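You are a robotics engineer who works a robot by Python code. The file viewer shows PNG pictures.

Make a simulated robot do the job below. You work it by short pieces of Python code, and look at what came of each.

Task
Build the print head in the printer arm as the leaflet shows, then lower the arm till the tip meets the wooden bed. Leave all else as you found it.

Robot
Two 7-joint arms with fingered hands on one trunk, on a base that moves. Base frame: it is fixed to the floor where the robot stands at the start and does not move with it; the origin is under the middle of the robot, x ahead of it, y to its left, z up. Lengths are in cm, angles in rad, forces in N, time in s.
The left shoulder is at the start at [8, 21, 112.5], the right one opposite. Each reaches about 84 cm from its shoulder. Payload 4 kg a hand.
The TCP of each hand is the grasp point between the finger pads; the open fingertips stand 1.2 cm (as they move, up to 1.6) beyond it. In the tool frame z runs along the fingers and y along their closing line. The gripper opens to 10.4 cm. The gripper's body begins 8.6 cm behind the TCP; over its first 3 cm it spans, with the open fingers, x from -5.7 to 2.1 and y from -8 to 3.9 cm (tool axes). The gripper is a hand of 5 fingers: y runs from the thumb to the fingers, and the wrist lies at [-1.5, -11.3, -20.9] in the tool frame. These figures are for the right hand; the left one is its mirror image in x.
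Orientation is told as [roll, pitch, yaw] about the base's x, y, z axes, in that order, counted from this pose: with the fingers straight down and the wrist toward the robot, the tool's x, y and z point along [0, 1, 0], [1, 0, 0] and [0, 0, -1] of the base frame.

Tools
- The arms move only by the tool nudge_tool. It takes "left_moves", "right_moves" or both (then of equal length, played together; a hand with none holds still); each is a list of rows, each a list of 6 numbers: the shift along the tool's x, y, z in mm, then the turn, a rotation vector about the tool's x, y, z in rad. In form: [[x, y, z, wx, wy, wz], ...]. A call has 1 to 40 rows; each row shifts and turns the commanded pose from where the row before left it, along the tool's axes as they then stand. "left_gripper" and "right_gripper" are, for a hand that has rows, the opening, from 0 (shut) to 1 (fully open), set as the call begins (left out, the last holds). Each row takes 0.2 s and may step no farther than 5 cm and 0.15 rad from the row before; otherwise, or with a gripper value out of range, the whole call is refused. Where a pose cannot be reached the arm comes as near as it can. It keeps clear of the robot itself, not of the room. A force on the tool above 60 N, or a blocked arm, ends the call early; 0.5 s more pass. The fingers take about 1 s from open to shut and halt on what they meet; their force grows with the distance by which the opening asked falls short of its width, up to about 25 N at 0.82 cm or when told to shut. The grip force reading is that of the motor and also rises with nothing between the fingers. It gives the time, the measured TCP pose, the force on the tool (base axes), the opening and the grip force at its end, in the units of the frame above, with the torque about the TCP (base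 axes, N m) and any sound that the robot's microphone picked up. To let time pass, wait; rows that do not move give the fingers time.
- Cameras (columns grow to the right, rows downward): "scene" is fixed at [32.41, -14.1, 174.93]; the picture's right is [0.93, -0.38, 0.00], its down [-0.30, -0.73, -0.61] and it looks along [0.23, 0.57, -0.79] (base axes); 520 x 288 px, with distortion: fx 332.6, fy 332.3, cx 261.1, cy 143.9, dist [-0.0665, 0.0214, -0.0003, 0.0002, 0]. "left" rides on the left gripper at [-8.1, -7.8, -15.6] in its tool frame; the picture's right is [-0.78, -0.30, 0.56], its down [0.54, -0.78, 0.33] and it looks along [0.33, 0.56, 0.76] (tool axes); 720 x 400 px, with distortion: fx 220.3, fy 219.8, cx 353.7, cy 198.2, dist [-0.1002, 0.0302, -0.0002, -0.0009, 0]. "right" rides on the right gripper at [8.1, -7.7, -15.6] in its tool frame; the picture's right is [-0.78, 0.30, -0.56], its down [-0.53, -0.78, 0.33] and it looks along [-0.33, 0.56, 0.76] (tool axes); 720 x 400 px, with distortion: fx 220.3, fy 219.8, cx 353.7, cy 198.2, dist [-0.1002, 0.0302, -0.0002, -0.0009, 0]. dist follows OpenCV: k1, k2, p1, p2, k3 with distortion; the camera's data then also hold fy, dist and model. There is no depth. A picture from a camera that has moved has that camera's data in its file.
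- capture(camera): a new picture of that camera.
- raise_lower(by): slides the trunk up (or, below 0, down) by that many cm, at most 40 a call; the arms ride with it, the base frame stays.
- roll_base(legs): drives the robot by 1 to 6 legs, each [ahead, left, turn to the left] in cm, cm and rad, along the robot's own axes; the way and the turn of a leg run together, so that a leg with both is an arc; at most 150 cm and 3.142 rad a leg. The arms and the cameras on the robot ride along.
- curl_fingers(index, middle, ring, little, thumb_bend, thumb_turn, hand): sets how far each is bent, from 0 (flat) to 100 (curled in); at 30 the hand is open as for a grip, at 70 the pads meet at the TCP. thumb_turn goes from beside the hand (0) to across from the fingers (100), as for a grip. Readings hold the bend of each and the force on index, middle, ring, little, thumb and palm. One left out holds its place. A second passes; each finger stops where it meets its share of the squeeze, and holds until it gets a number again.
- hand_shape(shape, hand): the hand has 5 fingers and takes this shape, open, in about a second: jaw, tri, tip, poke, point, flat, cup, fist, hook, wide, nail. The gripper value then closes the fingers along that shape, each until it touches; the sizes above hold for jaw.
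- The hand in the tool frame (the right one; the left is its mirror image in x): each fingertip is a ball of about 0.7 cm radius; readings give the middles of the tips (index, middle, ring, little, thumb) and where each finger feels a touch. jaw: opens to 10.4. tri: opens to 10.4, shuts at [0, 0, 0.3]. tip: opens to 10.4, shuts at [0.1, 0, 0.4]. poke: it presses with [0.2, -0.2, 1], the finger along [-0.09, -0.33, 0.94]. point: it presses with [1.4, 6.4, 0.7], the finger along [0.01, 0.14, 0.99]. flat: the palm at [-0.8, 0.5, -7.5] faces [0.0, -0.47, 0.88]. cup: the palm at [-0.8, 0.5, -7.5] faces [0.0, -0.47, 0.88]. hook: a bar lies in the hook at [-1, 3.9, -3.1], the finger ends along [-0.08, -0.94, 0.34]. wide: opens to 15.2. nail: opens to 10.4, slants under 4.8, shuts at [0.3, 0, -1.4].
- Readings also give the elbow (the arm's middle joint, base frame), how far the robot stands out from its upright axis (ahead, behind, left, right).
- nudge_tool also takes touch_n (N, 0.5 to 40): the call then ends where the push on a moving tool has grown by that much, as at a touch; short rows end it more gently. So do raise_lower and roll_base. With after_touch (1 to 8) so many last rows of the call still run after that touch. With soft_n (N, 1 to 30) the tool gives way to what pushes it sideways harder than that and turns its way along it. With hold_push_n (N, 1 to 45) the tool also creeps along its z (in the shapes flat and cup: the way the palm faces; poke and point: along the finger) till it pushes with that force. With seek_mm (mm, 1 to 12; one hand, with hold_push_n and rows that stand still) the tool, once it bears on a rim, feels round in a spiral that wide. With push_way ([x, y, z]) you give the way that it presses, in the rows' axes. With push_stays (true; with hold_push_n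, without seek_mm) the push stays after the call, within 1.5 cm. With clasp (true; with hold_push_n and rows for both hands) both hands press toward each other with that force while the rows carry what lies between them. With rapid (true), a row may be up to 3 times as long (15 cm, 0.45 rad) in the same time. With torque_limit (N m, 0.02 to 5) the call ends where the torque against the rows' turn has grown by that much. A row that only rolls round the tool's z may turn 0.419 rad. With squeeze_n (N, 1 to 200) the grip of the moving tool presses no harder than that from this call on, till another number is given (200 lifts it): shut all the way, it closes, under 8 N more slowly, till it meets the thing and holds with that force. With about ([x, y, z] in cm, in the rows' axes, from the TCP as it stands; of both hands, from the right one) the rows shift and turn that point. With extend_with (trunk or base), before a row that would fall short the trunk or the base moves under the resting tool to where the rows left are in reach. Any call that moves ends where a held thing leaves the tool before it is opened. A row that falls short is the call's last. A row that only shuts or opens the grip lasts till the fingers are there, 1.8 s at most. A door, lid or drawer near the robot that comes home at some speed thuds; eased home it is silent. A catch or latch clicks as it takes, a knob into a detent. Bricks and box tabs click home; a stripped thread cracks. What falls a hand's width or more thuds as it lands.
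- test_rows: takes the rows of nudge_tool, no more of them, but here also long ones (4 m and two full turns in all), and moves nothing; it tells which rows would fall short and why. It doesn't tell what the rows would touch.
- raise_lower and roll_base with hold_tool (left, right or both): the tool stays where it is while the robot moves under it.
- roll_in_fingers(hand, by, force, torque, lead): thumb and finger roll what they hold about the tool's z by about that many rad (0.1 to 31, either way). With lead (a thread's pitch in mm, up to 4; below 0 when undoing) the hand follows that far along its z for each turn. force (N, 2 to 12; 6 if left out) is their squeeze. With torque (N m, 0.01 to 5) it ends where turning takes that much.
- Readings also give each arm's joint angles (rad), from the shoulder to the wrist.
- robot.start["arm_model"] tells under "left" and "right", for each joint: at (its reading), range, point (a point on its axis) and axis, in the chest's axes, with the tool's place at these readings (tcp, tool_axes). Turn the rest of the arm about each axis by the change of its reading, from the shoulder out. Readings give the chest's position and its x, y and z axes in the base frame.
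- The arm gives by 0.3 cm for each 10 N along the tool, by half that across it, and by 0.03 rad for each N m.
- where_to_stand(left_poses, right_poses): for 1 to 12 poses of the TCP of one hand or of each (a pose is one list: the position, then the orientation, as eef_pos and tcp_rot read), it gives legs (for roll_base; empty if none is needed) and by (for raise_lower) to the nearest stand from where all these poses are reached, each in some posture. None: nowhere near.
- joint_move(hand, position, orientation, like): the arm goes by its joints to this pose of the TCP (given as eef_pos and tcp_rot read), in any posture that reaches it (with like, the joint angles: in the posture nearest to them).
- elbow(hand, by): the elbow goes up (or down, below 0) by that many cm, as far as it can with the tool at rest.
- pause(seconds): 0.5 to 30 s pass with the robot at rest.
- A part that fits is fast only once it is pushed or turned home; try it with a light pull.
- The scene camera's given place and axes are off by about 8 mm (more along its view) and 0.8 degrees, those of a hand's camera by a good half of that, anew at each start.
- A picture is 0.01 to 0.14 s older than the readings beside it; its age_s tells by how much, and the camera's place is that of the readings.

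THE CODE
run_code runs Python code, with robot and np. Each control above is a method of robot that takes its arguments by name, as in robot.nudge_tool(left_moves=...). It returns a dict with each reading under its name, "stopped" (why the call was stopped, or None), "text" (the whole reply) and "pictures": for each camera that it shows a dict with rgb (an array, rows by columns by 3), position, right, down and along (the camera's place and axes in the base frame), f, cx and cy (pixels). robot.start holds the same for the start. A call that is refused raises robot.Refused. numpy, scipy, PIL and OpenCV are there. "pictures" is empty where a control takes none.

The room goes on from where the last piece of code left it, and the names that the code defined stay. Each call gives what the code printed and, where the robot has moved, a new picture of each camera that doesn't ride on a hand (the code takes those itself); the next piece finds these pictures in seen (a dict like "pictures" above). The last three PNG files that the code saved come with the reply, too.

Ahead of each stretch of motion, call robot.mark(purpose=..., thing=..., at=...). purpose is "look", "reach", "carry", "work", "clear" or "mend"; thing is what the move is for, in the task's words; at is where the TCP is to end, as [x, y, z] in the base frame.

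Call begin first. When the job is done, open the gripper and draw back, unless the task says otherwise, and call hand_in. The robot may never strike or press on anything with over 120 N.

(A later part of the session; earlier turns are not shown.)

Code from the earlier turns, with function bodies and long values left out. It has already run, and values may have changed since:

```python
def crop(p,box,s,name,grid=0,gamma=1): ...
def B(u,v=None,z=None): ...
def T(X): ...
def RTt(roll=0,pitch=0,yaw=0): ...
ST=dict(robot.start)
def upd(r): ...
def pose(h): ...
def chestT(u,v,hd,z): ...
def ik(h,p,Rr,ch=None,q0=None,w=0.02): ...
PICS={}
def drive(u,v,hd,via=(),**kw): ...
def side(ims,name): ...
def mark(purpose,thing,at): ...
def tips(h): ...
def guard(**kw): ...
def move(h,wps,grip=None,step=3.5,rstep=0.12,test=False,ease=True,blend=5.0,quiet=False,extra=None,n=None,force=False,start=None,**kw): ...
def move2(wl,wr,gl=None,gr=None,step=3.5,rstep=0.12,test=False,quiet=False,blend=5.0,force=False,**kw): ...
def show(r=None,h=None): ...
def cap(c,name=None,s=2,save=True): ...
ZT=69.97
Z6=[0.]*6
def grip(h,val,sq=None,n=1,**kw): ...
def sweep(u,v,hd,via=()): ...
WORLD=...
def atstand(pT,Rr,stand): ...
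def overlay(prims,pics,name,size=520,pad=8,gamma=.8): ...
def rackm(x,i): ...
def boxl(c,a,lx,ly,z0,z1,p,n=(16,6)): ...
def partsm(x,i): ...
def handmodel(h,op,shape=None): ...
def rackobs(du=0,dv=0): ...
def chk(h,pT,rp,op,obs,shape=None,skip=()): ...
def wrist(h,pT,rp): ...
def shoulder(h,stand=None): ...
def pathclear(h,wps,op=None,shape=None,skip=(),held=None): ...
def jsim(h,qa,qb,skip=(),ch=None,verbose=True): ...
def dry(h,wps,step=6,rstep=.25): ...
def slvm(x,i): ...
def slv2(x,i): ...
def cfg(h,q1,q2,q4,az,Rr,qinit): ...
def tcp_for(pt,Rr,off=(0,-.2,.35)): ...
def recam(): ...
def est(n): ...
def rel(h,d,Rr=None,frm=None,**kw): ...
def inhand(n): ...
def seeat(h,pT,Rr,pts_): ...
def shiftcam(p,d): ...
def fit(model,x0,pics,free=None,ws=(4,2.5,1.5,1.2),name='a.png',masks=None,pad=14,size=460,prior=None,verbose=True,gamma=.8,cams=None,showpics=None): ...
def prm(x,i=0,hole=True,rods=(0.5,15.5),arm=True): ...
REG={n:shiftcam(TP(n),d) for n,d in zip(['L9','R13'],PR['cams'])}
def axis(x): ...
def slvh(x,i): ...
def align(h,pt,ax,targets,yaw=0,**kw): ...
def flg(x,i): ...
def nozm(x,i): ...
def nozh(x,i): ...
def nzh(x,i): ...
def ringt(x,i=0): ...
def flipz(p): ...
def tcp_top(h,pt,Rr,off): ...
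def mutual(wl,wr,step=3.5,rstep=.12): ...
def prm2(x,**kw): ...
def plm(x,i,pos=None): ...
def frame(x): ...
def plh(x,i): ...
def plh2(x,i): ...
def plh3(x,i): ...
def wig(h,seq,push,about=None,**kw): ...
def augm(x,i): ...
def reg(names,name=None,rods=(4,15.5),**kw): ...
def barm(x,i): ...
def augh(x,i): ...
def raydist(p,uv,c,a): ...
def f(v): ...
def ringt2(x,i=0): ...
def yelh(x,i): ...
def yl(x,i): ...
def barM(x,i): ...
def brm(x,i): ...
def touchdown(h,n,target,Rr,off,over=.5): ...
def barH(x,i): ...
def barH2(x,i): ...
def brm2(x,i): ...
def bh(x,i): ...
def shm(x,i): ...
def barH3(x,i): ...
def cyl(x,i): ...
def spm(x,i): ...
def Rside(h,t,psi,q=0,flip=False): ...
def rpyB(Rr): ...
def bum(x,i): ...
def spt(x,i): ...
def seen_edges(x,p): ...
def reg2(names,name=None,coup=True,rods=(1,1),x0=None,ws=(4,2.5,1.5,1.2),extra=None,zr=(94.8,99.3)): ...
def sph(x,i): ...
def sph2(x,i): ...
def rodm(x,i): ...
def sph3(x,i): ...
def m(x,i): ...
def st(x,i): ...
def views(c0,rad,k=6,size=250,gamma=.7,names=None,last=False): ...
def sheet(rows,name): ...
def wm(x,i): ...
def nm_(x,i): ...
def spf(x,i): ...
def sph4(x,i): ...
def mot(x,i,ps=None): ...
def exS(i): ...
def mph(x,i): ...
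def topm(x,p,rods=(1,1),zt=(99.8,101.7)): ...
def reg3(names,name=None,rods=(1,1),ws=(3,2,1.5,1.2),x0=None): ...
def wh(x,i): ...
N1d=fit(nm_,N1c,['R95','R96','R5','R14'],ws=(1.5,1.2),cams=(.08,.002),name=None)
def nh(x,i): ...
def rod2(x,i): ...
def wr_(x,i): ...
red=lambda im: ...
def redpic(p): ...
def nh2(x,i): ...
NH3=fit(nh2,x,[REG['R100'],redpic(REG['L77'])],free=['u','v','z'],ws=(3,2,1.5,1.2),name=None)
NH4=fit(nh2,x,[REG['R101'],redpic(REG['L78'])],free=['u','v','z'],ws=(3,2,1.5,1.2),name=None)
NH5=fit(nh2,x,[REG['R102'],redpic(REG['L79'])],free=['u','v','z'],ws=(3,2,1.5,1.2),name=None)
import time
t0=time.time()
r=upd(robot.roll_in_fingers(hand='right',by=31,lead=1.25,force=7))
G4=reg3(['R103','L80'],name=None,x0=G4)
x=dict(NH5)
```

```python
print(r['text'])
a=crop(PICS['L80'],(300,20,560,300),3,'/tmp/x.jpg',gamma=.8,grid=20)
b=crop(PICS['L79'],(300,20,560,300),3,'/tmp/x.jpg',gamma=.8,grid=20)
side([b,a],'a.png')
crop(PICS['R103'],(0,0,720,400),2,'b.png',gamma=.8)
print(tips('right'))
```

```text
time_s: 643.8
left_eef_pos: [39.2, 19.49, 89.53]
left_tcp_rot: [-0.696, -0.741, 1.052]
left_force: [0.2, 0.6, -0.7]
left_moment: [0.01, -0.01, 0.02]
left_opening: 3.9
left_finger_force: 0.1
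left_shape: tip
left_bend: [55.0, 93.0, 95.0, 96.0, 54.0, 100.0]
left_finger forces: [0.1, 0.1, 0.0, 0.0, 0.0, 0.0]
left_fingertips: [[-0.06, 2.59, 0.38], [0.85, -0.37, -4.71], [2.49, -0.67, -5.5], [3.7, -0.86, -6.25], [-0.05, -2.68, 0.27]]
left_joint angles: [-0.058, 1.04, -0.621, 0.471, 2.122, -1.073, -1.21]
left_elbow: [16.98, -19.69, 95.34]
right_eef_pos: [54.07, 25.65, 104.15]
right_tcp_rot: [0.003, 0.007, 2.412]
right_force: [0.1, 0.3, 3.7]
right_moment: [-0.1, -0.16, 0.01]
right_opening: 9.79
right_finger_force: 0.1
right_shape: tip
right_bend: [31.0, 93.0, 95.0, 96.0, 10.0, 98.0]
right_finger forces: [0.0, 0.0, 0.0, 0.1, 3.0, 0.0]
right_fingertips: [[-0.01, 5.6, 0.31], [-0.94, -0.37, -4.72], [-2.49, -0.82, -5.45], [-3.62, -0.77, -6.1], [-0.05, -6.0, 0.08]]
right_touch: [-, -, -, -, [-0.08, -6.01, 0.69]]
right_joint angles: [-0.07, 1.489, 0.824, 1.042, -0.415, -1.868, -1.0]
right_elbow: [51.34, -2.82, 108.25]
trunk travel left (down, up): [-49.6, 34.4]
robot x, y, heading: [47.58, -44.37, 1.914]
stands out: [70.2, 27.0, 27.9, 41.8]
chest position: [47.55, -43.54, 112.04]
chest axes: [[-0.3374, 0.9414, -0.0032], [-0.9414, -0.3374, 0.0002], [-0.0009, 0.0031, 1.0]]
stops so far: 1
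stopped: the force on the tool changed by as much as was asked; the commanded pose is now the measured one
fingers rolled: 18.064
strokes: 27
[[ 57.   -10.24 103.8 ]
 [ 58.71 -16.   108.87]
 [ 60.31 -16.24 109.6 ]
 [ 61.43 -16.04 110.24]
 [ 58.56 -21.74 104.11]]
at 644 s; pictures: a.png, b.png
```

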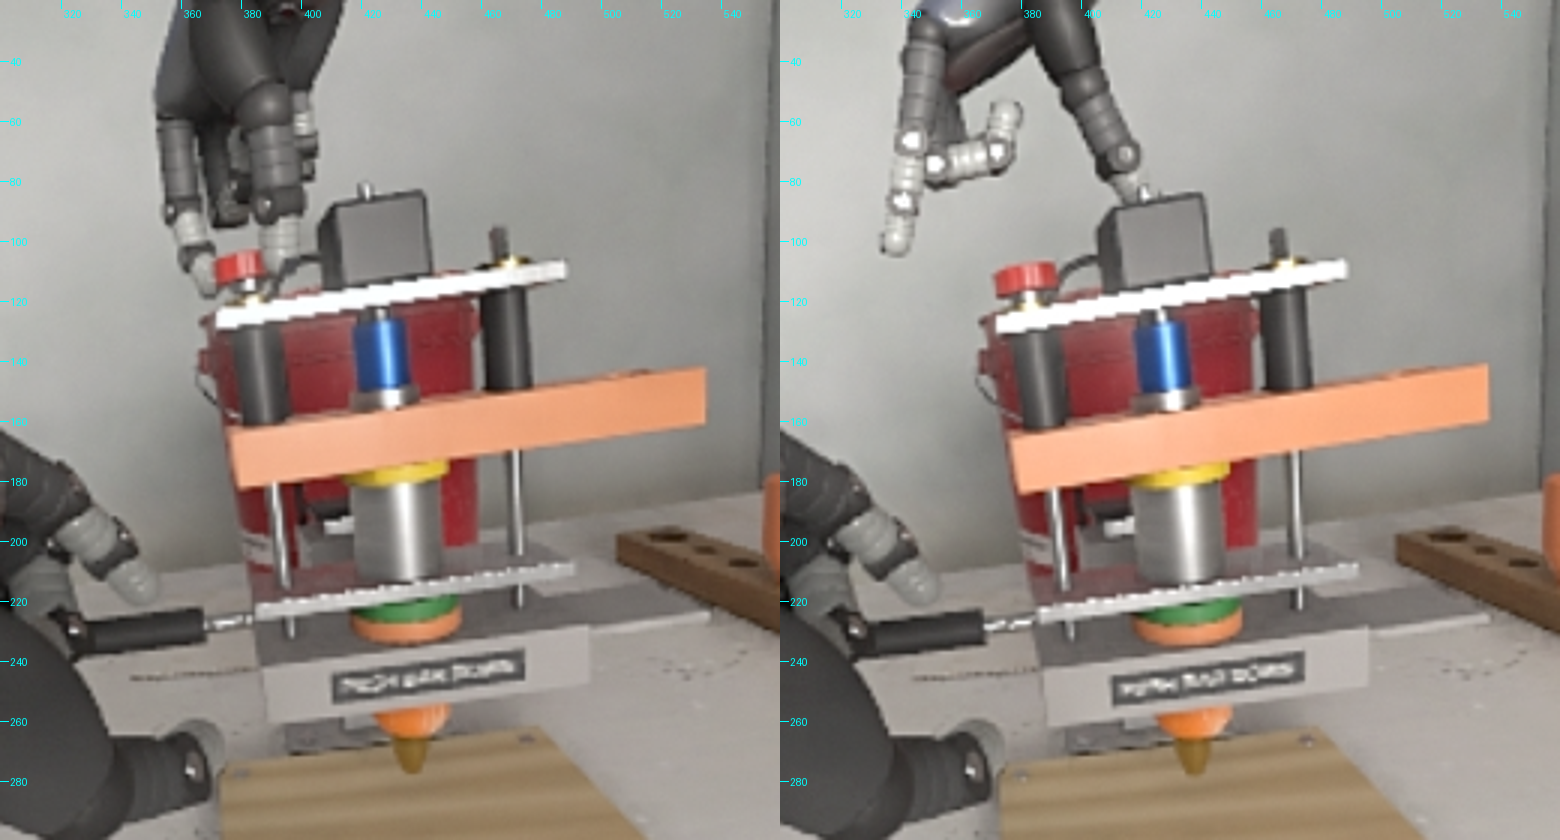

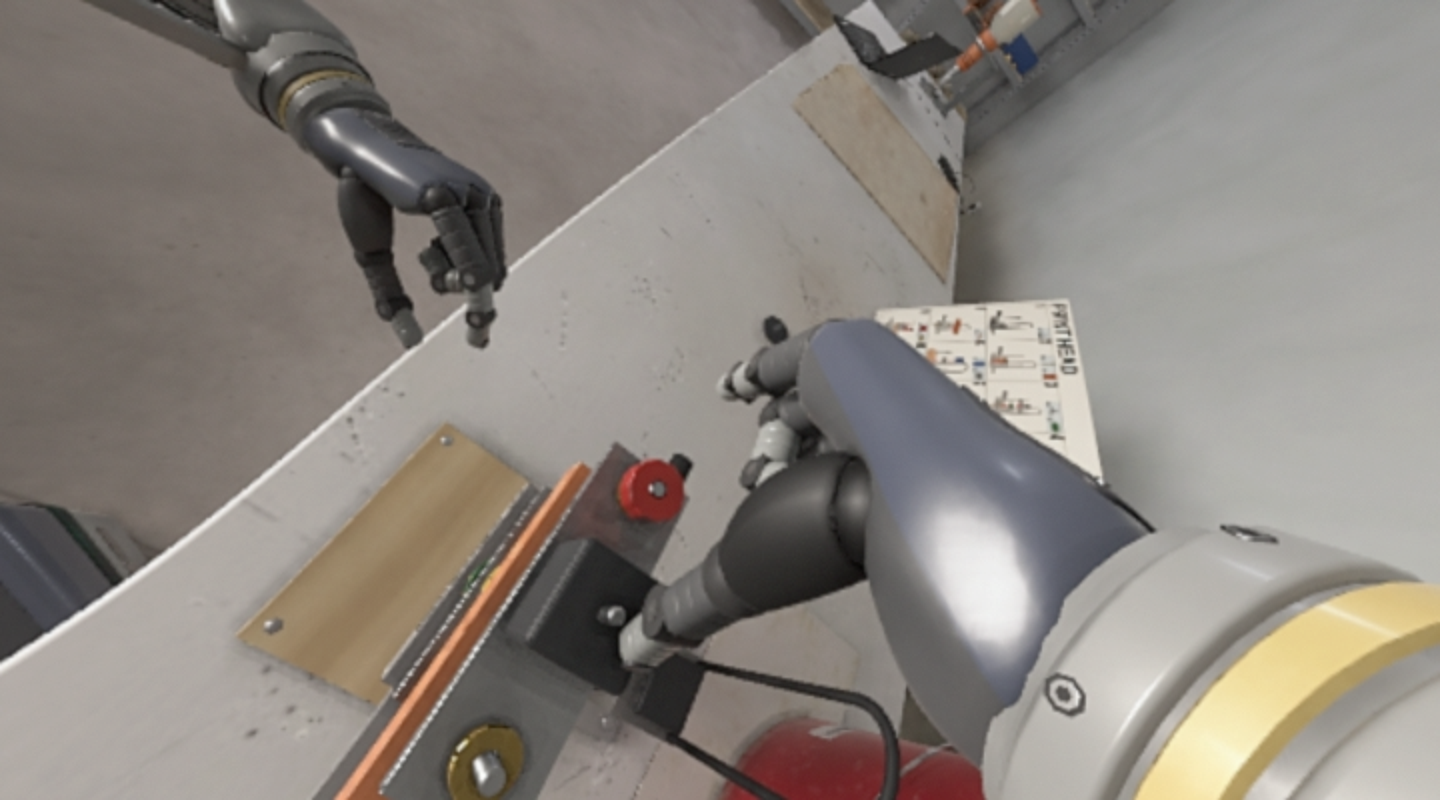

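```python
WORLD['nutL']=('c',(57.09,-15.66),1.4,100,101.9)
SN=(7.5,-93,1.2);Rn=RTt(0,0,-.05);pre=np.array([96.3,-99.45,79]);pa,Ra_=atstand(pre,Rn,SN);print(pa)
print(ik('right',B(96.35,-99.5,71.45),Rn,ch=chestT(7.2,-93,1.2,112),q0=[1.1,1.3,1.4,.5,-1,-.8,-.5]))
pR,RRn=pose('right');pR=T(pR)
wps=[(pR+[0,0,5.5],RRn),((61,-42,109),RTt(0,0,.9)),((86,-67,96),RTt(0,0,.15)),(pa,Ra_)]
c=pathclear('right',wps,op=9.8,shape='tip',skip=('mot','msh'));t=dry('right',wps,step=3,rstep=.12);print(t)
if c>.5 and 'every row' in t[1]:
    mark('clear','near red thumb nut',pR+[0,0,5.5])
    r=move('right',wps[:1],step=2,quiet=True,ease=False) if False else None
    mark('reach','far red thumb nut',(96.35,-99.5,71.45))
    r=move('right',wps,step=4,blend=3)
    cap('left','L81',save=False);crop(PICS['L81'],(350,70,500,170),6,'b.png',gamma=.8)
    cl,um=sweep(*SN)
    if cl>2 and not r['stopped']:
        r=drive(*SN)
        cap('right','R104',save=False)
        N2b=fit(nm_,dict(N1d,u=96.3,v=-99.4,h=1.6,h0=.5),['R104'],free=['u','v'],ws=(6,3,1.5,1.2),name='a.png',size=600,pad=25,gamma=.7)
```

```text
[ 95.99 -70.76  79.  ]
(array([ 1.19,  1.2 ,  1.36,  0.26, -1.06, -0.64, -0.34]), np.float64(4.073770111877602e-05), array([ 57.58, -91.19, 100.77]), array([  84.94, -100.43,   92.37]))
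clearance (cm, at share of path): {}
(30, 'every row is in reach')
right [ 96.14 -70.46  78.04] rpy [0.012, 0.004, -0.041] F [0.7 0.3 0.5] open 9.73 ff [0.0, 0.0, 0.0, 0.1, 0.0, 0.0] q [1.06, 1.31, 1.5, 0.56, -1.05, -0.81, -0.52] elb [ 58. -58. 104.]
 t 649.5 base [  7.16 -64.66] 1.204 chest z 112.18
   stops so far : 1
base u range 7.2..7.5 {'table': 7.0, 'rodL': 10.4, 'rodR': 10.2, 'arm': 10.8, 'tab': 11.8, 'rack': 6.5, 'hop': 11.6, 'stack': 10.3, 'plate': 10.0, 'barrel': 8.6, 'shaft': 10.1, 'yel': 8.3, 'bar': 8.0, 'brg': 9.3, 'coup': 9.8, 'spL': 10.0, 'nut2': 6.6, 'spR': 9.7, 'mplate': 5.2, 'mp': 9.7, 'mot': 10.6, 'nutL': 11.4}
left [ 43.14 -39.31  89.39] rpy [-0.694, -0.743, 0.338] F [-0.1 -0.1  0.2] open 3.9 ff [0.1, 0.0, 0.1, 0.0, 0.0, 0.0] q [-0.06, 1.04, -0.62, 0.46, 2.13, -1.08, -1.22] elb [  1. -54.  95.]
right [ 96.7  -98.96  78.  ] rpy [0.011, 0.006, -0.046] F [ 0.3 -0.4  0. ] open 9.73 ff [0.0, 0.0, 0.0, 0.1, 0.0, 0.1] q [1.05, 1.31, 1.5, 0.56, -1.05, -0.81, -0.52] elb [ 59. -87. 104.]
 t 653.4 base [  8.46 -92.79] 1.203 chest z 112.21
   stops so far : 1
u 96.23±0.01, v -99.40±0.01 | med 0.17 px
at 654 s; pictures: scene, b.png, a.png
```

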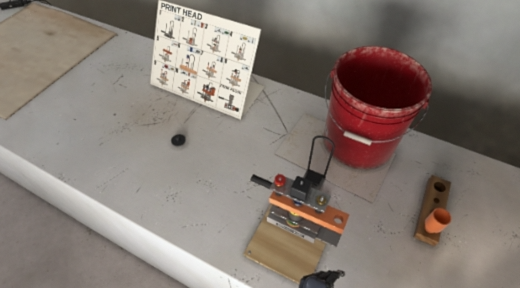

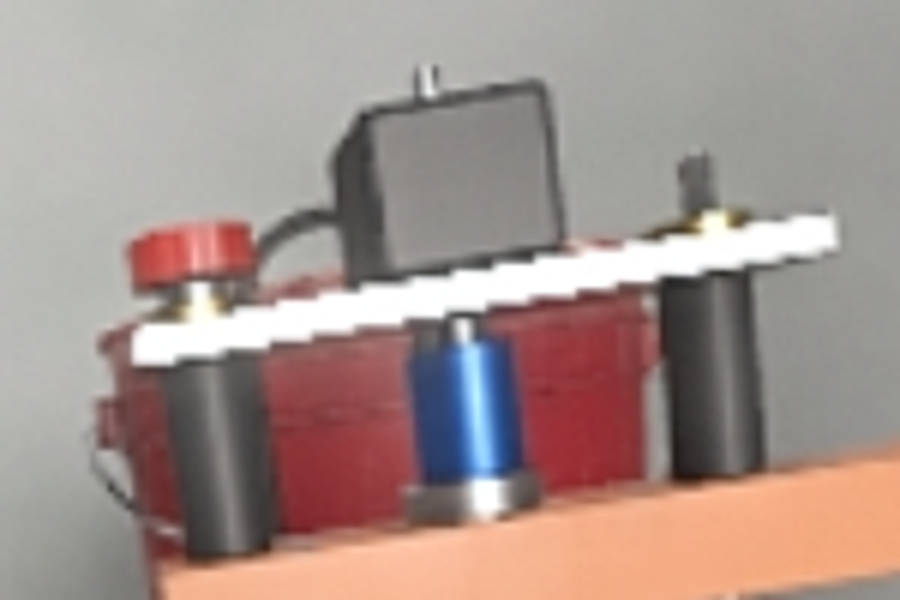

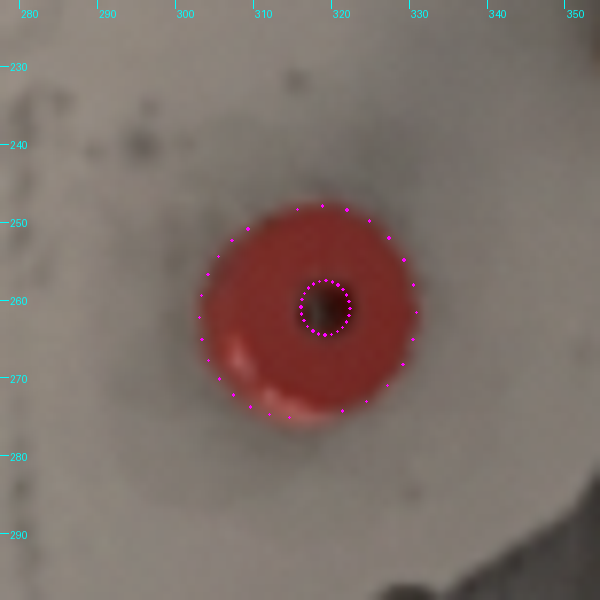

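```python
offR=np.array([.05,-.12,.36]);pe,Re=est('R104');Rn=RTt(0,0,-.046)
d=tcp_for((N2b['u'],N2b['v'],71.15),Rn,offR)-pe;print(d)
pR=T(pose('right')[0])
r=move('right',[(pR+d+[0,0,2.5],Rn),(pR+d,Rn)],grip=.42,step=1.2,touch_n=3)
cap('right','R105',save=False)
N2c=fit(nm_,N2b,['R105'],free=['u','v'],ws=(3,1.5,1.2),name='a.png',size=600,pad=25,gamma=.8)
pe,Re=est('R105');ft=np.array(ST['right_fingertips']);wt=Re.T@(B(N2c['u'],N2c['v'],71.15)-B(pe));print(ft[[0,4]],'nut in tool',wt)
```

```text
[-0.35 -0.47 -6.54]
right [ 96.25 -99.5   71.49] rpy [0.001, 0.003, -0.045] F [-0.2 -0.1 -1. ] open 4.32 ff [0.1, 0.0, 0.1, 0.0, 0.0, 0.0] q [1.14, 1.2, 1.47, 0.39, -1.04, -0.67, -0.48] elb [ 58. -89. 101.]
 t 659.9 base [  8.46 -92.79] 1.203 chest z 112.21
   stops so far : 1
u 96.16±0.01, v -99.45±0.01 | med 0.22 px
[[ 0.03  2.92  0.42]
 [ 0.06 -3.03  0.3 ]] nut in tool [ 0.04 -0.09  0.27]
at 660 s; pictures: scene, a.png
```

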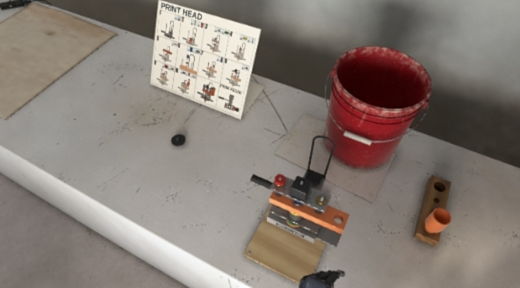

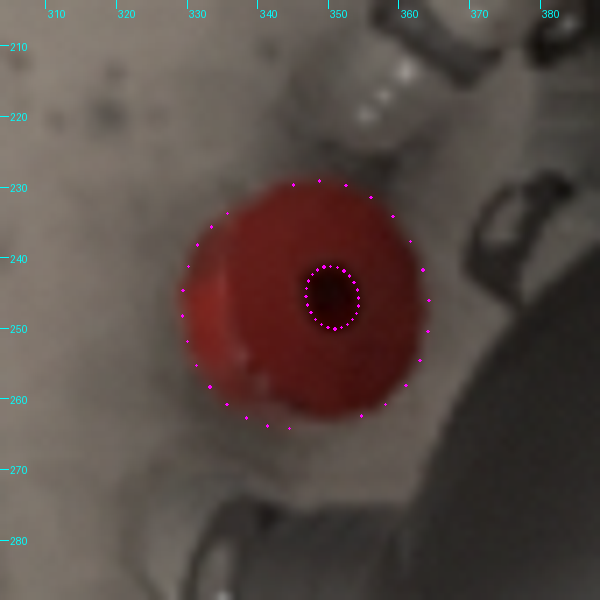

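```python
r=grip('right',0,sq=7,n=2)
cap('right','R106',save=False)
assert 2<ST['right_opening']<3
pe,Re=est('R106');x=fit(nm_,N2c,['R106'],free=['u','v'],ws=(3,1.5,1.2),name=None);offU=Re.T@(B(x['u'],x['v'],ZT)-B(pe));print(offU)
WORLD.pop('nut2');mark('carry','far red thumb nut',(57.1,-27.3,102.3))
SB=(6.8,-64,1.2);Rn2=RTt(0,0,.25);tg=tcp_for((57.12,-27.25,102.7),Rn2,offU);pa,Ra_=atstand(tg+[0,-1.5,3],Rn2,SB);pR=T(pose('right')[0]);print(pa)
wps=[(pR+[0,0,9],Rn),((72,-75,100),RTt(0,0,.15)),(pa,Ra_)];t=dry('right',wps,step=3,rstep=.12);print(t)
assert 'every row' in t[1]
r=move('right',wps,step=3.6,blend=4)
cl,um=sweep(*SB)
assert cl>1.5 and not r['stopped']
r=drive(*SB)
r=move('right',[(tg,Rn2)],step=1.5)
cap('left','L82',save=False);cap('right','R107',save=False)
G4=reg3(['R107','L82'],name='b.png',x0=G4,rods=(0,1))
pe,Re=est('R107');c=T(B(pe)+Re@offU);print(c)
def nh3(x,i):
    z=axis(x);c=np.array([x['u'],x['v'],x['z']]);c0=c+z*.44;c1=c+z*1.58
    if i==0: return [('circ',c1,1.39,'far',z),('circ',c0,1.39,'near',z),('circ',c1,.37,'full',z),('circ',c1,1.39,'near',z)]
    return [('side',c0,c1,1.39),('circ',c1,1.39,(-1.2,-.1),z),('circ',c0,1.39,(-1.2,-.1),z),('circ',c,.75,'far',z)]
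NH=fit(nh3,dict(u=c[0],v=c[1],z=c[2],tx=0,ty=0),[REG['R107'],REG['L82']],ws=(2.5,1.5,1.2),prior=dict(tx=.02,ty=.02),name='a.png',size=700,pad=16,gamma=.8)
fit(rod2,dict(u=57.12,v=-27.25,r=.35),[REG['L82']],free=['v','r'],ws=(1.5,1.2),name=None)
```

```text
right [ 96.23 -99.48  71.58] rpy [0.001, 0.003, -0.045] F [-0.4  0.1  1.3] open 2.36 ff [5.9, 0.0, 0.0, 0.1, 5.9, 0.0] q [1.14, 1.2, 1.48, 0.4, -1.03, -0.67, -0.48] elb [ 59. -89. 101.]
 t 661.4 base [  8.46 -92.79] 1.203 chest z 112.21
   left_mean force : [0.06, -0.21, -0.18]
   right_mean force : [0.02, 0.07, 0.17]
   right_touch : [[0.08, 1.57, 0.41], None, None, None, [-0.07, -1.38, 0.27]]
   stops so far : 1
   tips [[-0.02, 2.09, 0.39], [-0.77, -0.38, -5.13], [-2.5, -0.68, -5.91], [-3.65, -0.77, -6.57], [0.05, -1.8, 0.39]]
u 96.36±0.01, v -99.60±0.01 | med 0.21 px
[-0.01  0.12  1.52]
[ 58.56 -57.41 107.22]
(24, 'every row is in reach')
right [ 58.75 -57.41 106.9 ] rpy [-0.003, -0.001, 0.249] F [0.8 0.3 0. ] open 2.46 ff [6.9, 0.1, 0.0, 0.0, 6.7, 0.0] q [-0.6, 1.61, 1.01, 1.61, -1.58, -1.48, -0.08] elb [ 22. -64. 112.]
 t 666.8 base [  8.46 -92.79] 1.203 chest z 112.28
   right_touch : [[0.13, 1.5, 0.36], None, None, None, [0.04, -1.32, 0.35]]
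   stops so far : 1
base u range 6.8..8.5 {'rodL': 11.1, 'rodR': 4.2, 'arm': 11.0, 'tab': 11.8, 'cable': 10.7, 'stack': 10.7, 'plate': 10.2, 'barrel': 9.2, 'shaft': 10.6, 'yel': 8.8, 'bar': 8.0, 'brg': 9.8, 'coup': 9.3, 'spL': 10.7, 'spR': 7.3, 'mp': 6.2, 'mot': 5.0, 'msh': 6.2, 'nutL': 11.4}
left [ 41.95 -10.    89.39] rpy [-0.696, -0.742, 0.337] F [-0.4 -0.   0.4] open 3.9 ff [0.0, 0.0, 0.1, 0.1, 0.0, 0.0] q [-0.06, 1.04, -0.62, 0.46, 2.13, -1.08, -1.22] elb [ -0. -25.  96.]
right [ 57.43 -28.05 106.83] rpy [-0.003, -0.001, 0.248] F [-0.9  0.5 -0.2] open 2.47 ff [6.8, 0.0, 0.0, 0.0, 6.8, 0.1] q [-0.59, 1.61, 1.01, 1.61, -1.58, -1.48, -0.08] elb [ 21. -35. 112.]
 t 669.4 base [  6.38 -63.28] 1.196 chest z 112.11
   right_touch : [[0.06, 1.5, 0.42], None, None, None, [0.02, -1.25, 0.35]]
   stops so far : 1
right [ 56.94 -27.35 104.26] rpy [-0.003, -0.003, 0.248] F [-0.4  0.3  0.4] open 2.47 ff [6.8, 0.0, 0.0, 0.1, 6.8, 0.0] q [-0.62, 1.54, 1.05, 1.64, -1.54, -1.44, -0.05] elb [ 20. -35. 110.]
 t 670.3 base [  6.37 -63.26] 1.196 chest z 112.11
   right_touch : [[0.11, 1.52, 0.32], None, None, None, [-0.01, -1.23, 0.3]]
   stops so far : 1
u 56.96±0.02, v -21.43±0.02, z 91.83±0.03, a 0.005±0.002, tx 0.043±0.007, ty 0.015±0.003, pu 57.13±0.02, pv -21.51±0.02, pz 98.86±0.03, pa 0.00±0.00, ptx 0.00±0.01, pty 0.02±0.00 | med 0.24 px
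  cam offsets [[-0.1, -0.01, 0.06, -0.19, -0.91, 0.49], [0.07, -0.0, 0.04, 2.93, 0.76, 2.33]]
[ 57.13 -27.38 102.71]
u 57.10±0.02, v -27.37±0.02, z 102.67±0.01, tx 0.008±0.012, ty -0.000±0.011 | med 0.26 px
v -27.24±0.01, r 0.34±0.01 | med 0.06 px
at 670 s; pictures: scene, b.png, a.png
```

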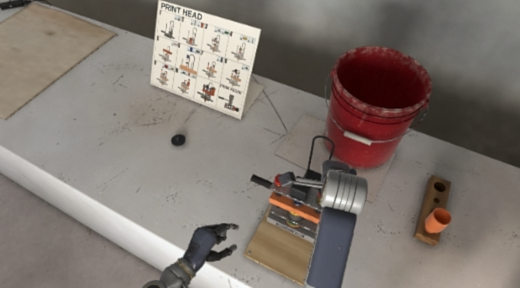

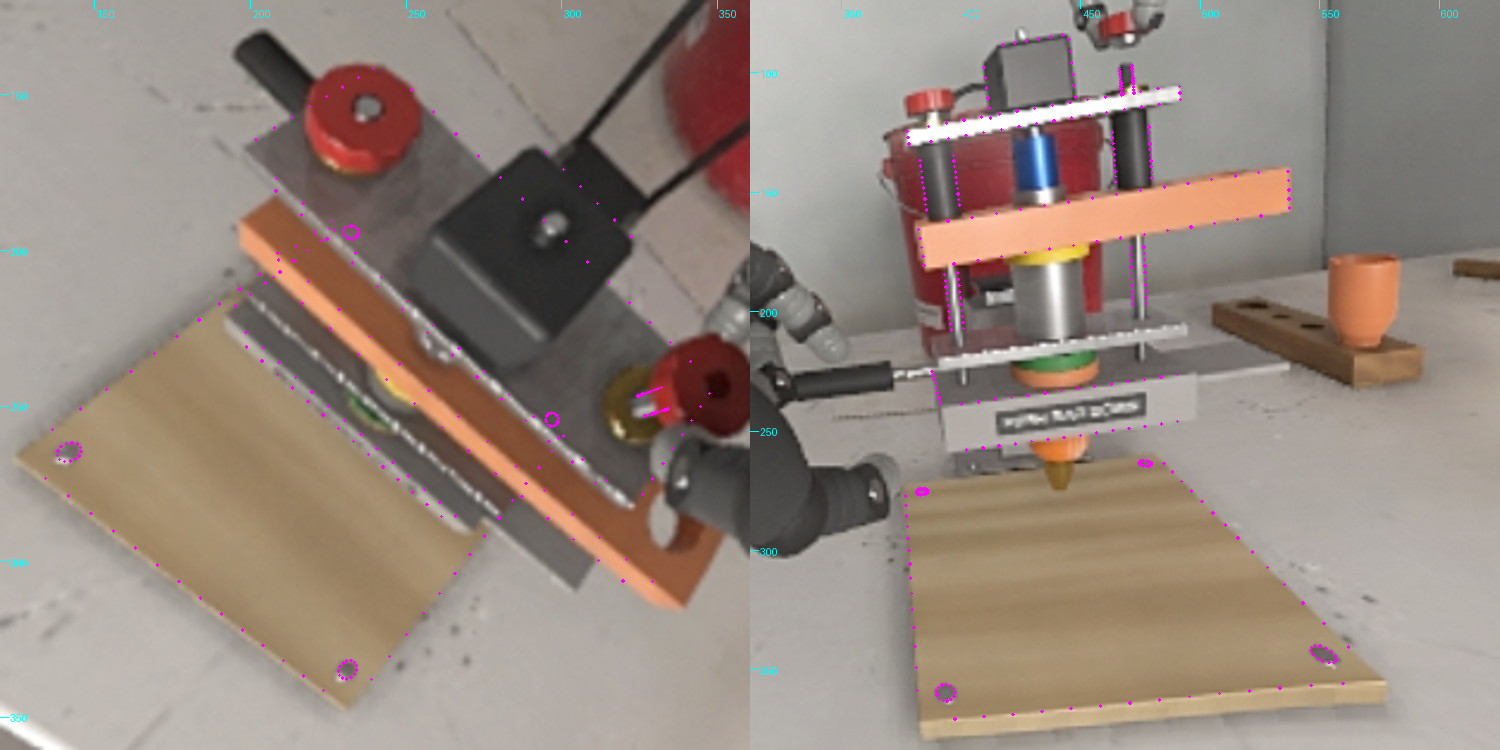

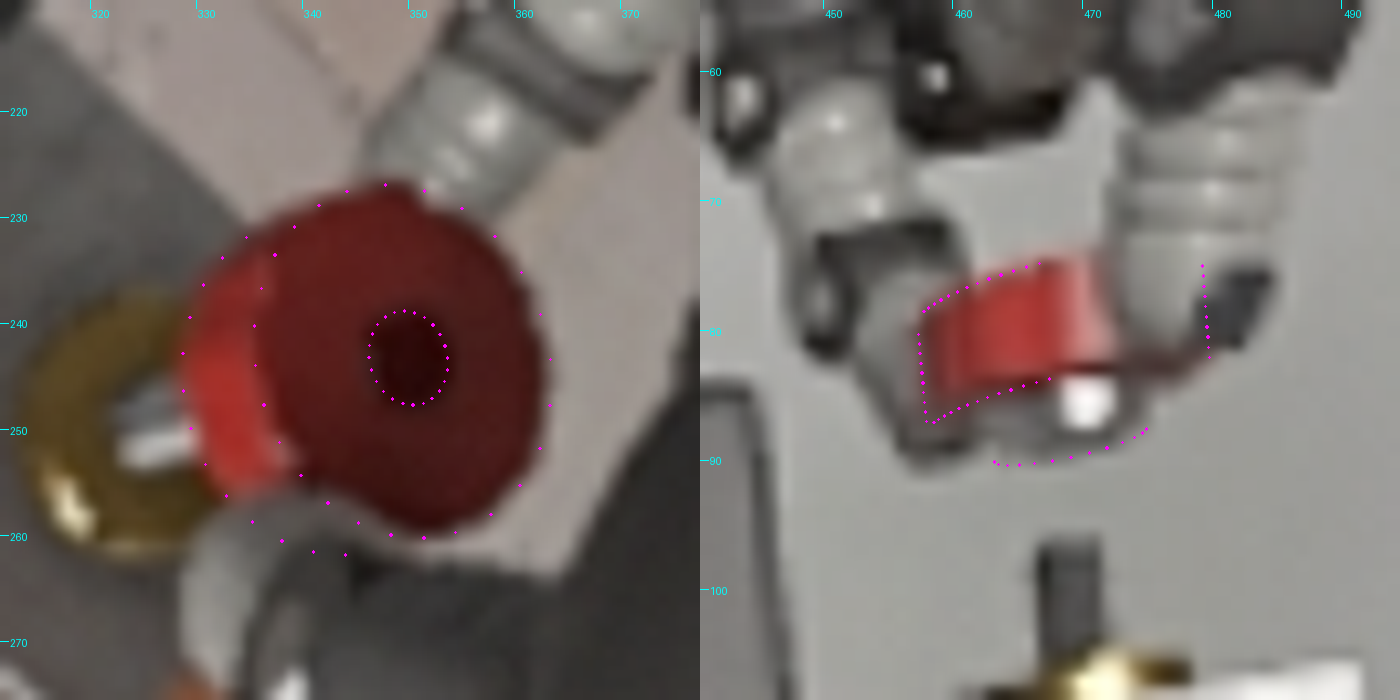

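```python
r=rel('right',[[.02,.12,-.3],[.02,.12,-2.4]],step=.2,touch_n=2.2,ease=False,blend=.1)
def nutcheck(tag,z0):
    global G4
    a,b='R%d'%tag[0],'L%d'%tag[1]
    cap('left',b,save=False);cap('right',a,save=False)
    G4=reg3([a,b],name=None,x0=G4,rods=(0,0))
    x=fit(nh3,dict(u=57.12,v=-27.25,z=z0,tx=0,ty=0),[REG[a],REG[b]],free=['u','v','z'],ws=(2.5,1.5,1.2),name=None)
    side([crop(PICS[b],(440,65,500,125),11,'/tmp/x.jpg',gamma=.7,grid=10),crop(PICS[a],(310,210,380,280),9.4,'/tmp/x.jpg',gamma=.7,grid=20)],'a.png');return x
x=nutcheck((108,83),ST['right_eef_pos'][2]-1.58)
```

```text
STOPPED: stopped in row 13 (right hand): the force on the tool changed by as much as was asked; the commanded pose now lies on the row's line, as far along as the tool got
right [ 56.97 -27.29 102.17] rpy [-0.003, -0.003, 0.248] F [ 0.9 -2.   0.7] open 2.48 ff [7.0, 0.0, 0.0, 0.0, 6.5, 0.0] q [-0.63, 1.49, 1.08, 1.66, -1.5, -1.42, -0.04] elb [ 20. -35. 109.]
 t 673.3 base [  6.38 -63.27] 1.196 chest z 112.22
   right_touch : [[0.16, 1.5, 0.34], None, None, None, [-0.01, -1.18, 0.33]]
   stops so far : 1
   stopped in row 13 (right hand) : the force on the tool changed by as much as was asked; the commanded pose now lies on the row's line, as far along as the tool got
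u 56.97±0.02, v -21.44±0.02, z 91.83±0.03, a 0.005±0.002, tx 0.041±0.007, ty 0.015±0.003, pu 57.11±0.02, pv -21.50±0.02, pz 98.84±0.03, pa 0.00±0.00, ptx 0.01±0.01, pty 0.01±0.00 | med 0.22 px
  cam offsets [[-0.0, -0.02, 0.03, 0.5, -1.74, -0.69], [0.07, -0.02, 0.03, 2.82, 0.72, 2.66]]
u 57.13±0.01, v -27.30±0.01, z 100.54±0.01 | med 0.27 px
at 673 s; pictures: scene, a.png
```

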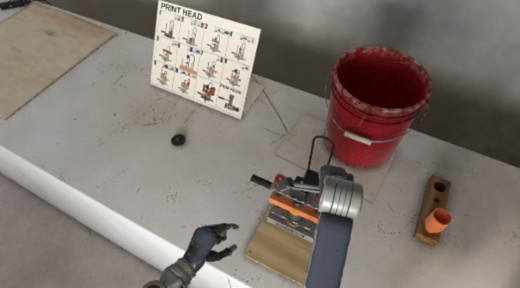

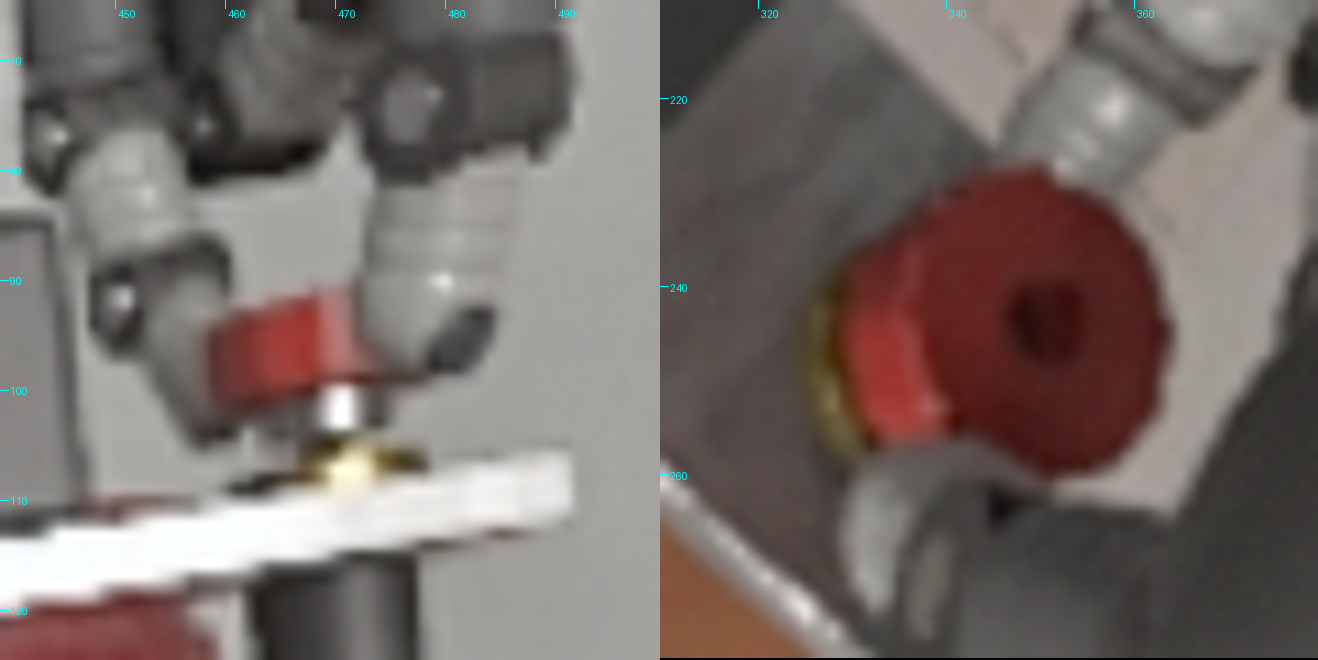

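```python
mark('work','far red thumb nut',(57.0,-27.3,101.7))
t0=time.time();r=upd(robot.roll_in_fingers(hand='right',by=12.6,lead=1.6,force=6,torque=.08));show(r,'right');print(r['text'][-200:],time.time()-t0)
x=nutcheck((109,84),100.25)
```

```text
right [ 56.87 -27.16 101.85] rpy [-0.003, -0.003, 0.248] F [-0.9 -0.3 -0.7] open 2.95 ff [0.0, 0.1, 0.1, 0.0, 0.0, 0.0] q [-0.63, 1.48, 1.08, 1.66, -1.49, -1.41, -0.04] elb [ 20. -35. 109.]
 t 709.3 base [  6.37 -63.26] 1.196 chest z 112.22
   stops so far : 1
   fingers rolled : 12.566
   strokes : 18
7.0, 27.9, 39.2]
chest position: [46.17, -43.22, 112.22]
chest axes: [[-0.3324, 0.9431, -0.0033], [-0.9431, -0.3324, 0.0001], [-0.0011, 0.0031, 1.0]]
stops so far: 1
fingers rolled: 12.566
strokes: 18 83.92289853096008
u 56.97±0.02, v -21.45±0.02, z 91.82±0.03, a 0.002±0.002, tx 0.039±0.007, ty 0.010±0.003, pu 57.10±0.02, pv -21.48±0.02, pz 98.82±0.03, pa 0.00±0.00, ptx 0.01±0.01, pty 0.02±0.00 | med 0.21 px
  cam offsets [[0.01, 0.0, -0.0, 0.07, 0.38, 0.58], [0.05, -0.03, 0.07, 3.08, 1.09, 2.77]]
u 57.15±0.01, v -27.27±0.01, z 100.19±0.01 | med 0.26 px
at 709 s; pictures: scene, a.png
```

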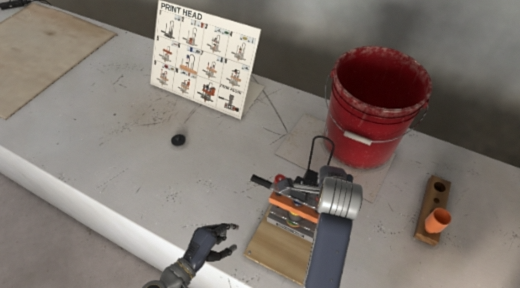

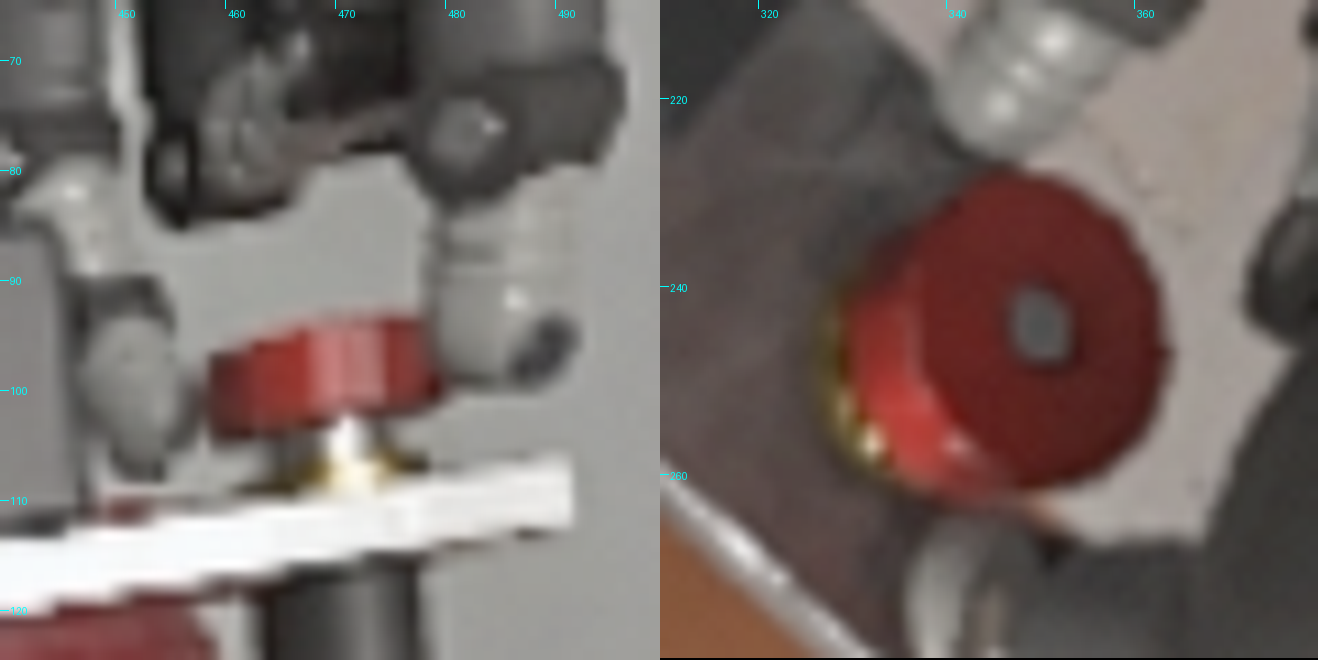

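```python
t0=time.time();r=upd(robot.roll_in_fingers(hand='right',by=6.3,lead=1.6,force=6,torque=.08));show(r,'right');print(r['text'][-300:],time.time()-t0)
x=nutcheck((110,85),100.05)
```

```text
STOPPED: the twist at the wrist rose to the torque asked for
right [ 57.05 -27.13 101.74] rpy [-0.003, -0.003, 0.248] F [-0.4 -0.7  0. ] open 2.91 ff [0.0, 0.0, 0.1, 0.1, 0.1, 0.1] q [-0.63, 1.48, 1.09, 1.66, -1.49, -1.41, -0.04] elb [ 20. -35. 109.]
 t 728.0 base [  6.38 -63.27] 1.196 chest z 112.22
   left_mean force : [-0.27, 0.03, -0.06]
   right_mean force : [-0.23, -0.38, 0.08]
   stops so far : 1
   fingers rolled : 5.201
   strokes : 8
46.08, -43.82, 1.906]
stands out: [70.2, 27.0, 27.9, 39.2]
chest position: [46.17, -43.22, 112.22]
chest axes: [[-0.3323, 0.9432, -0.0033], [-0.9432, -0.3323, 0.0001], [-0.001, 0.0032, 1.0]]
stops so far: 1
fingers rolled: 5.201
strokes: 8
stopped: the twist at the wrist rose to the torque asked for 40.4696729183197
u 56.97±0.02, v -21.46±0.02, z 91.79±0.03, a -0.000±0.002, tx 0.040±0.007, ty 0.002±0.003, pu 57.11±0.02, pv -21.48±0.02, pz 98.74±0.03, pa 0.00±0.00, ptx 0.01±0.01, pty 0.00±0.00 | med 0.21 px
  cam offsets [[-0.02, 0.05, -0.0, -0.63, -0.33, 0.33], [0.05, -0.01, 0.08, 2.48, 1.28, 3.07]]
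u 57.13±0.01, v -27.22±0.01, z 100.06±0.01 | med 0.31 px
at 728 s; pictures: scene, a.png
```

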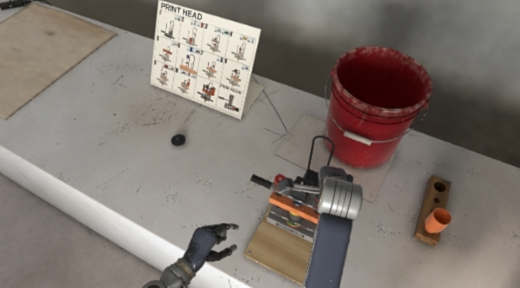

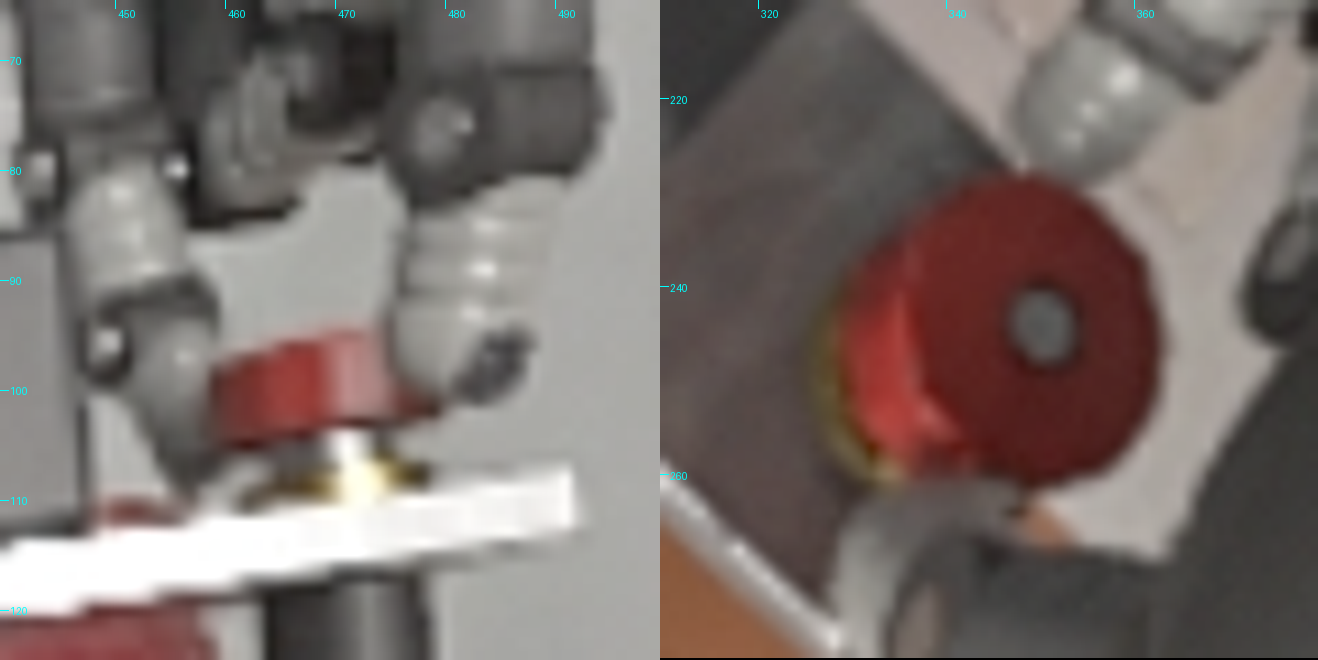

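```python
pe,Re=est('R110');ab=Re.T@(B(57.12,-27.25,101.3)-B(pe));print(ab)
r=grip('right',0,sq=13,n=2)
y0=ST['right_tcp_rot'][2]
r=upd(robot.nudge_tool(right_moves=[[0,0,0,0,0,.05]]*10,torque_limit=.18,about=[float(ab[0]),float(ab[1]),0.]));show(r,'right');print('turned',y0-ST['right_tcp_rot'][2],ST['right_moment'],ST['right_fingertips'],[l for l in r['text'].split('\n') if 'sound' in l])
x=nutcheck((111,86),100.05)
```

```text
[-0.07  0.1   0.48]
right [ 57.05 -27.1  101.7 ] rpy [-0.004, -0.002, 0.25] F [-0.1  0.7  0.1] open 2.14 ff [12.9, 0.0, 0.0, 0.0, 12.2, 0.0] q [-0.63, 1.48, 1.09, 1.66, -1.49, -1.41, -0.04] elb [ 20. -35. 109.]
 t 729.2 base [  6.38 -63.27] 1.196 chest z 112.22
   left_mean force : [-0.05, 0.08, 0.1]
   right_mean force : [0.04, 0.74, 0.11]
   right_touch : [[-0.06, 1.54, 0.4], None, None, None, [-0.05, -1.38, 0.34]]
   stops so far : 1
   tips [[-0.04, 1.86, 0.33], [-0.77, -0.35, -5.4], [-2.5, -0.69, -6.29], [-3.58, -0.83, -6.74], [0.03, -1.93, 0.28]]
right [ 57.03 -27.04 101.78] rpy [0.004, -0.005, -0.248] F [1.7 2.1 0.5] open 2.07 ff [14.8, 0.1, 0.0, 0.0, 10.2, 0.0] q [-0.59, 1.43, 1.02, 1.46, -1.73, -1.56, 0.57] elb [ 21. -35. 107.]
 t 732.9 base [  6.38 -63.27] 1.196 chest z 112.47
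   right_touch : [[-0.08, 1.45, 0.37], None, None, None, [-0.15, -1.28, 0.27]]
   stops so far : 1
turned 0.49799999999999994 [0.04, -0.03, 0.12] [[0.07, 1.79, 0.39], [-0.88, -0.24, -5.9], [-2.47, -0.45, -6.5], [-3.68, -0.58, -6.97], [-0.04, -1.71, 0.27]] []
u 56.95±0.02, v -21.45±0.02, z 91.76±0.03, a 0.000±0.002, tx 0.040±0.007, ty 0.003±0.002, pu 57.09±0.02, pv -21.50±0.02, pz 98.79±0.03, pa -0.00±0.00, ptx -0.00±0.01, pty 0.00±0.00 | med 0.23 px
  cam offsets [[-0.02, -0.03, 0.02, -2.28, 0.39, 1.14], [0.07, 0.02, 0.05, 1.86, 0.89, 2.34]]
u 57.08±0.01, v -27.21±0.01, z 100.08±0.01 | med 0.27 px
at 733 s; pictures: scene, a.png
```

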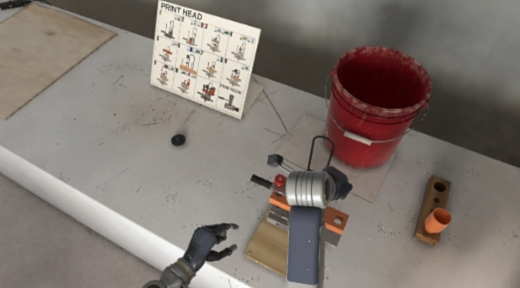

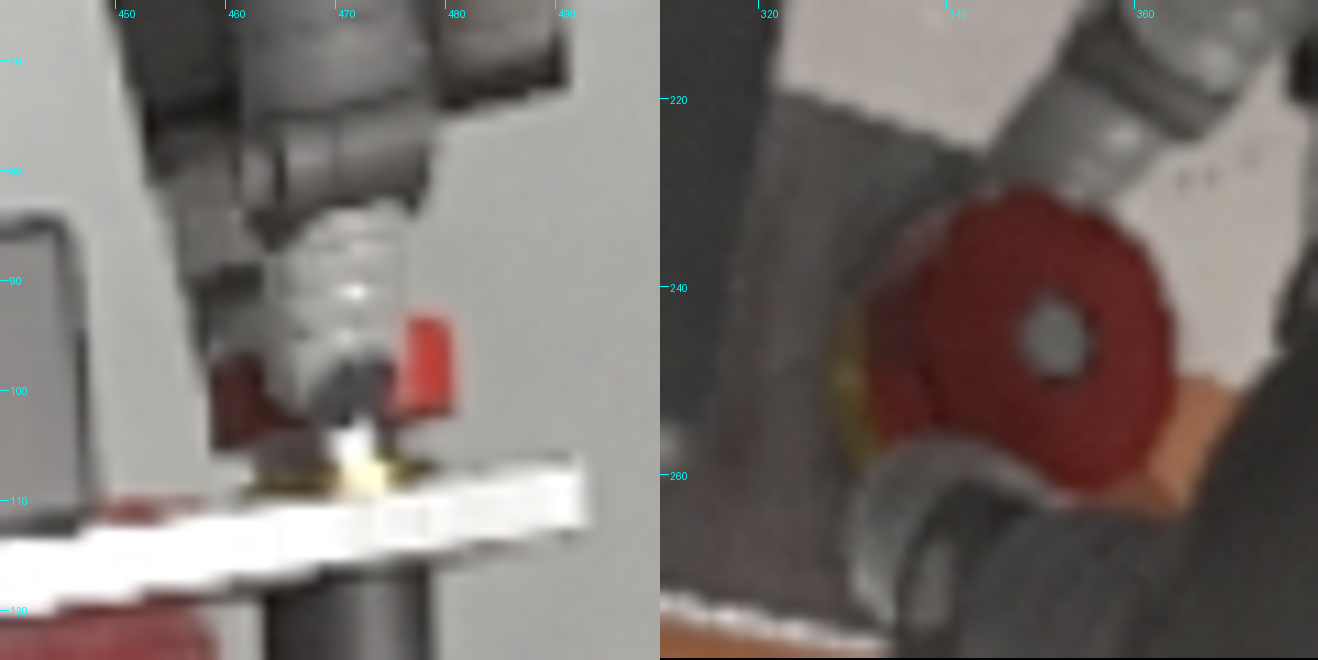

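```python
pe,Re=est('R111');ab=Re.T@(B(57.12,-27.25,101.3)-B(pe));print(ab)
y0=ST['right_tcp_rot'][2]
r=upd(robot.nudge_tool(right_moves=[[0,0,0,0,0,.05]]*8+[Z6]*2,torque_limit=.14,squeeze_n=16,right_gripper=0,about=[float(ab[0]),float(ab[1]),0.]));show(r,'right');print('turned',y0-ST['right_tcp_rot'][2],ST['right_moment'],ST['right_fingertips'],[l for l in r['text'].split('\n') if 'sound' in l or 'mean' in l])
x=nutcheck((112,87),100.05)
side([crop(PICS[n],(325,220,375,270),10,'/tmp/x.jpg',gamma=.6,grid=20) for n in('R110','R111','R112')],'b.png')
```

```text
[-0.25  0.13  0.45]
right [ 57.22 -27.08 101.57] rpy [0.002, -0.008, -0.642] F [ 4.9  4.2 -0.7] open 2.06 ff [18.0, 0.1, 0.0, 0.1, 14.1, 0.0] q [-0.5, 1.46, 1.0, 1.25, -1.86, -1.76, 0.99] elb [ 24. -34. 108.]
 t 734.9 base [  6.38 -63.27] 1.196 chest z 112.42
   left_mean force : [-0.06, -0.1, -0.35]
   right_mean force : [1.01, 6.51, 0.14]
   right_touch : [[-0.08, 1.5, 0.39], None, None, None, [0.05, -1.29, 0.3]]
   stops so far : 1
turned 0.394 [0.01, 0.01, 0.16] [[0.0, 1.76, 0.39], [-0.88, -0.24, -5.9], [-2.47, -0.45, -6.5], [-3.68, -0.58, -6.97], [0.16, -1.8, 0.29]] ['left_mean force: [-0.06, -0.1, -0.35]', 'right_mean force: [1.01, 6.51, 0.14]']
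u 56.95±0.02, v -21.45±0.02, z 91.75±0.03, a -0.001±0.003, tx 0.042±0.009, ty 0.003±0.002, pu 57.09±0.02, pv -21.51±0.02, pz 98.79±0.03, pa -0.00±0.00, ptx 0.00±0.00, pty 0.01±0.00 | med 0.23 px
  cam offsets [[-0.05, -0.01, -0.08, -1.73, 1.86, 2.52], [0.05, 0.01, 0.24, 0.57, -1.12, 1.41]]
u 57.14±0.01, v -27.21±0.01, z 100.05±0.01 | med 0.26 px
at 735 s; pictures: scene, a.png, b.png
```

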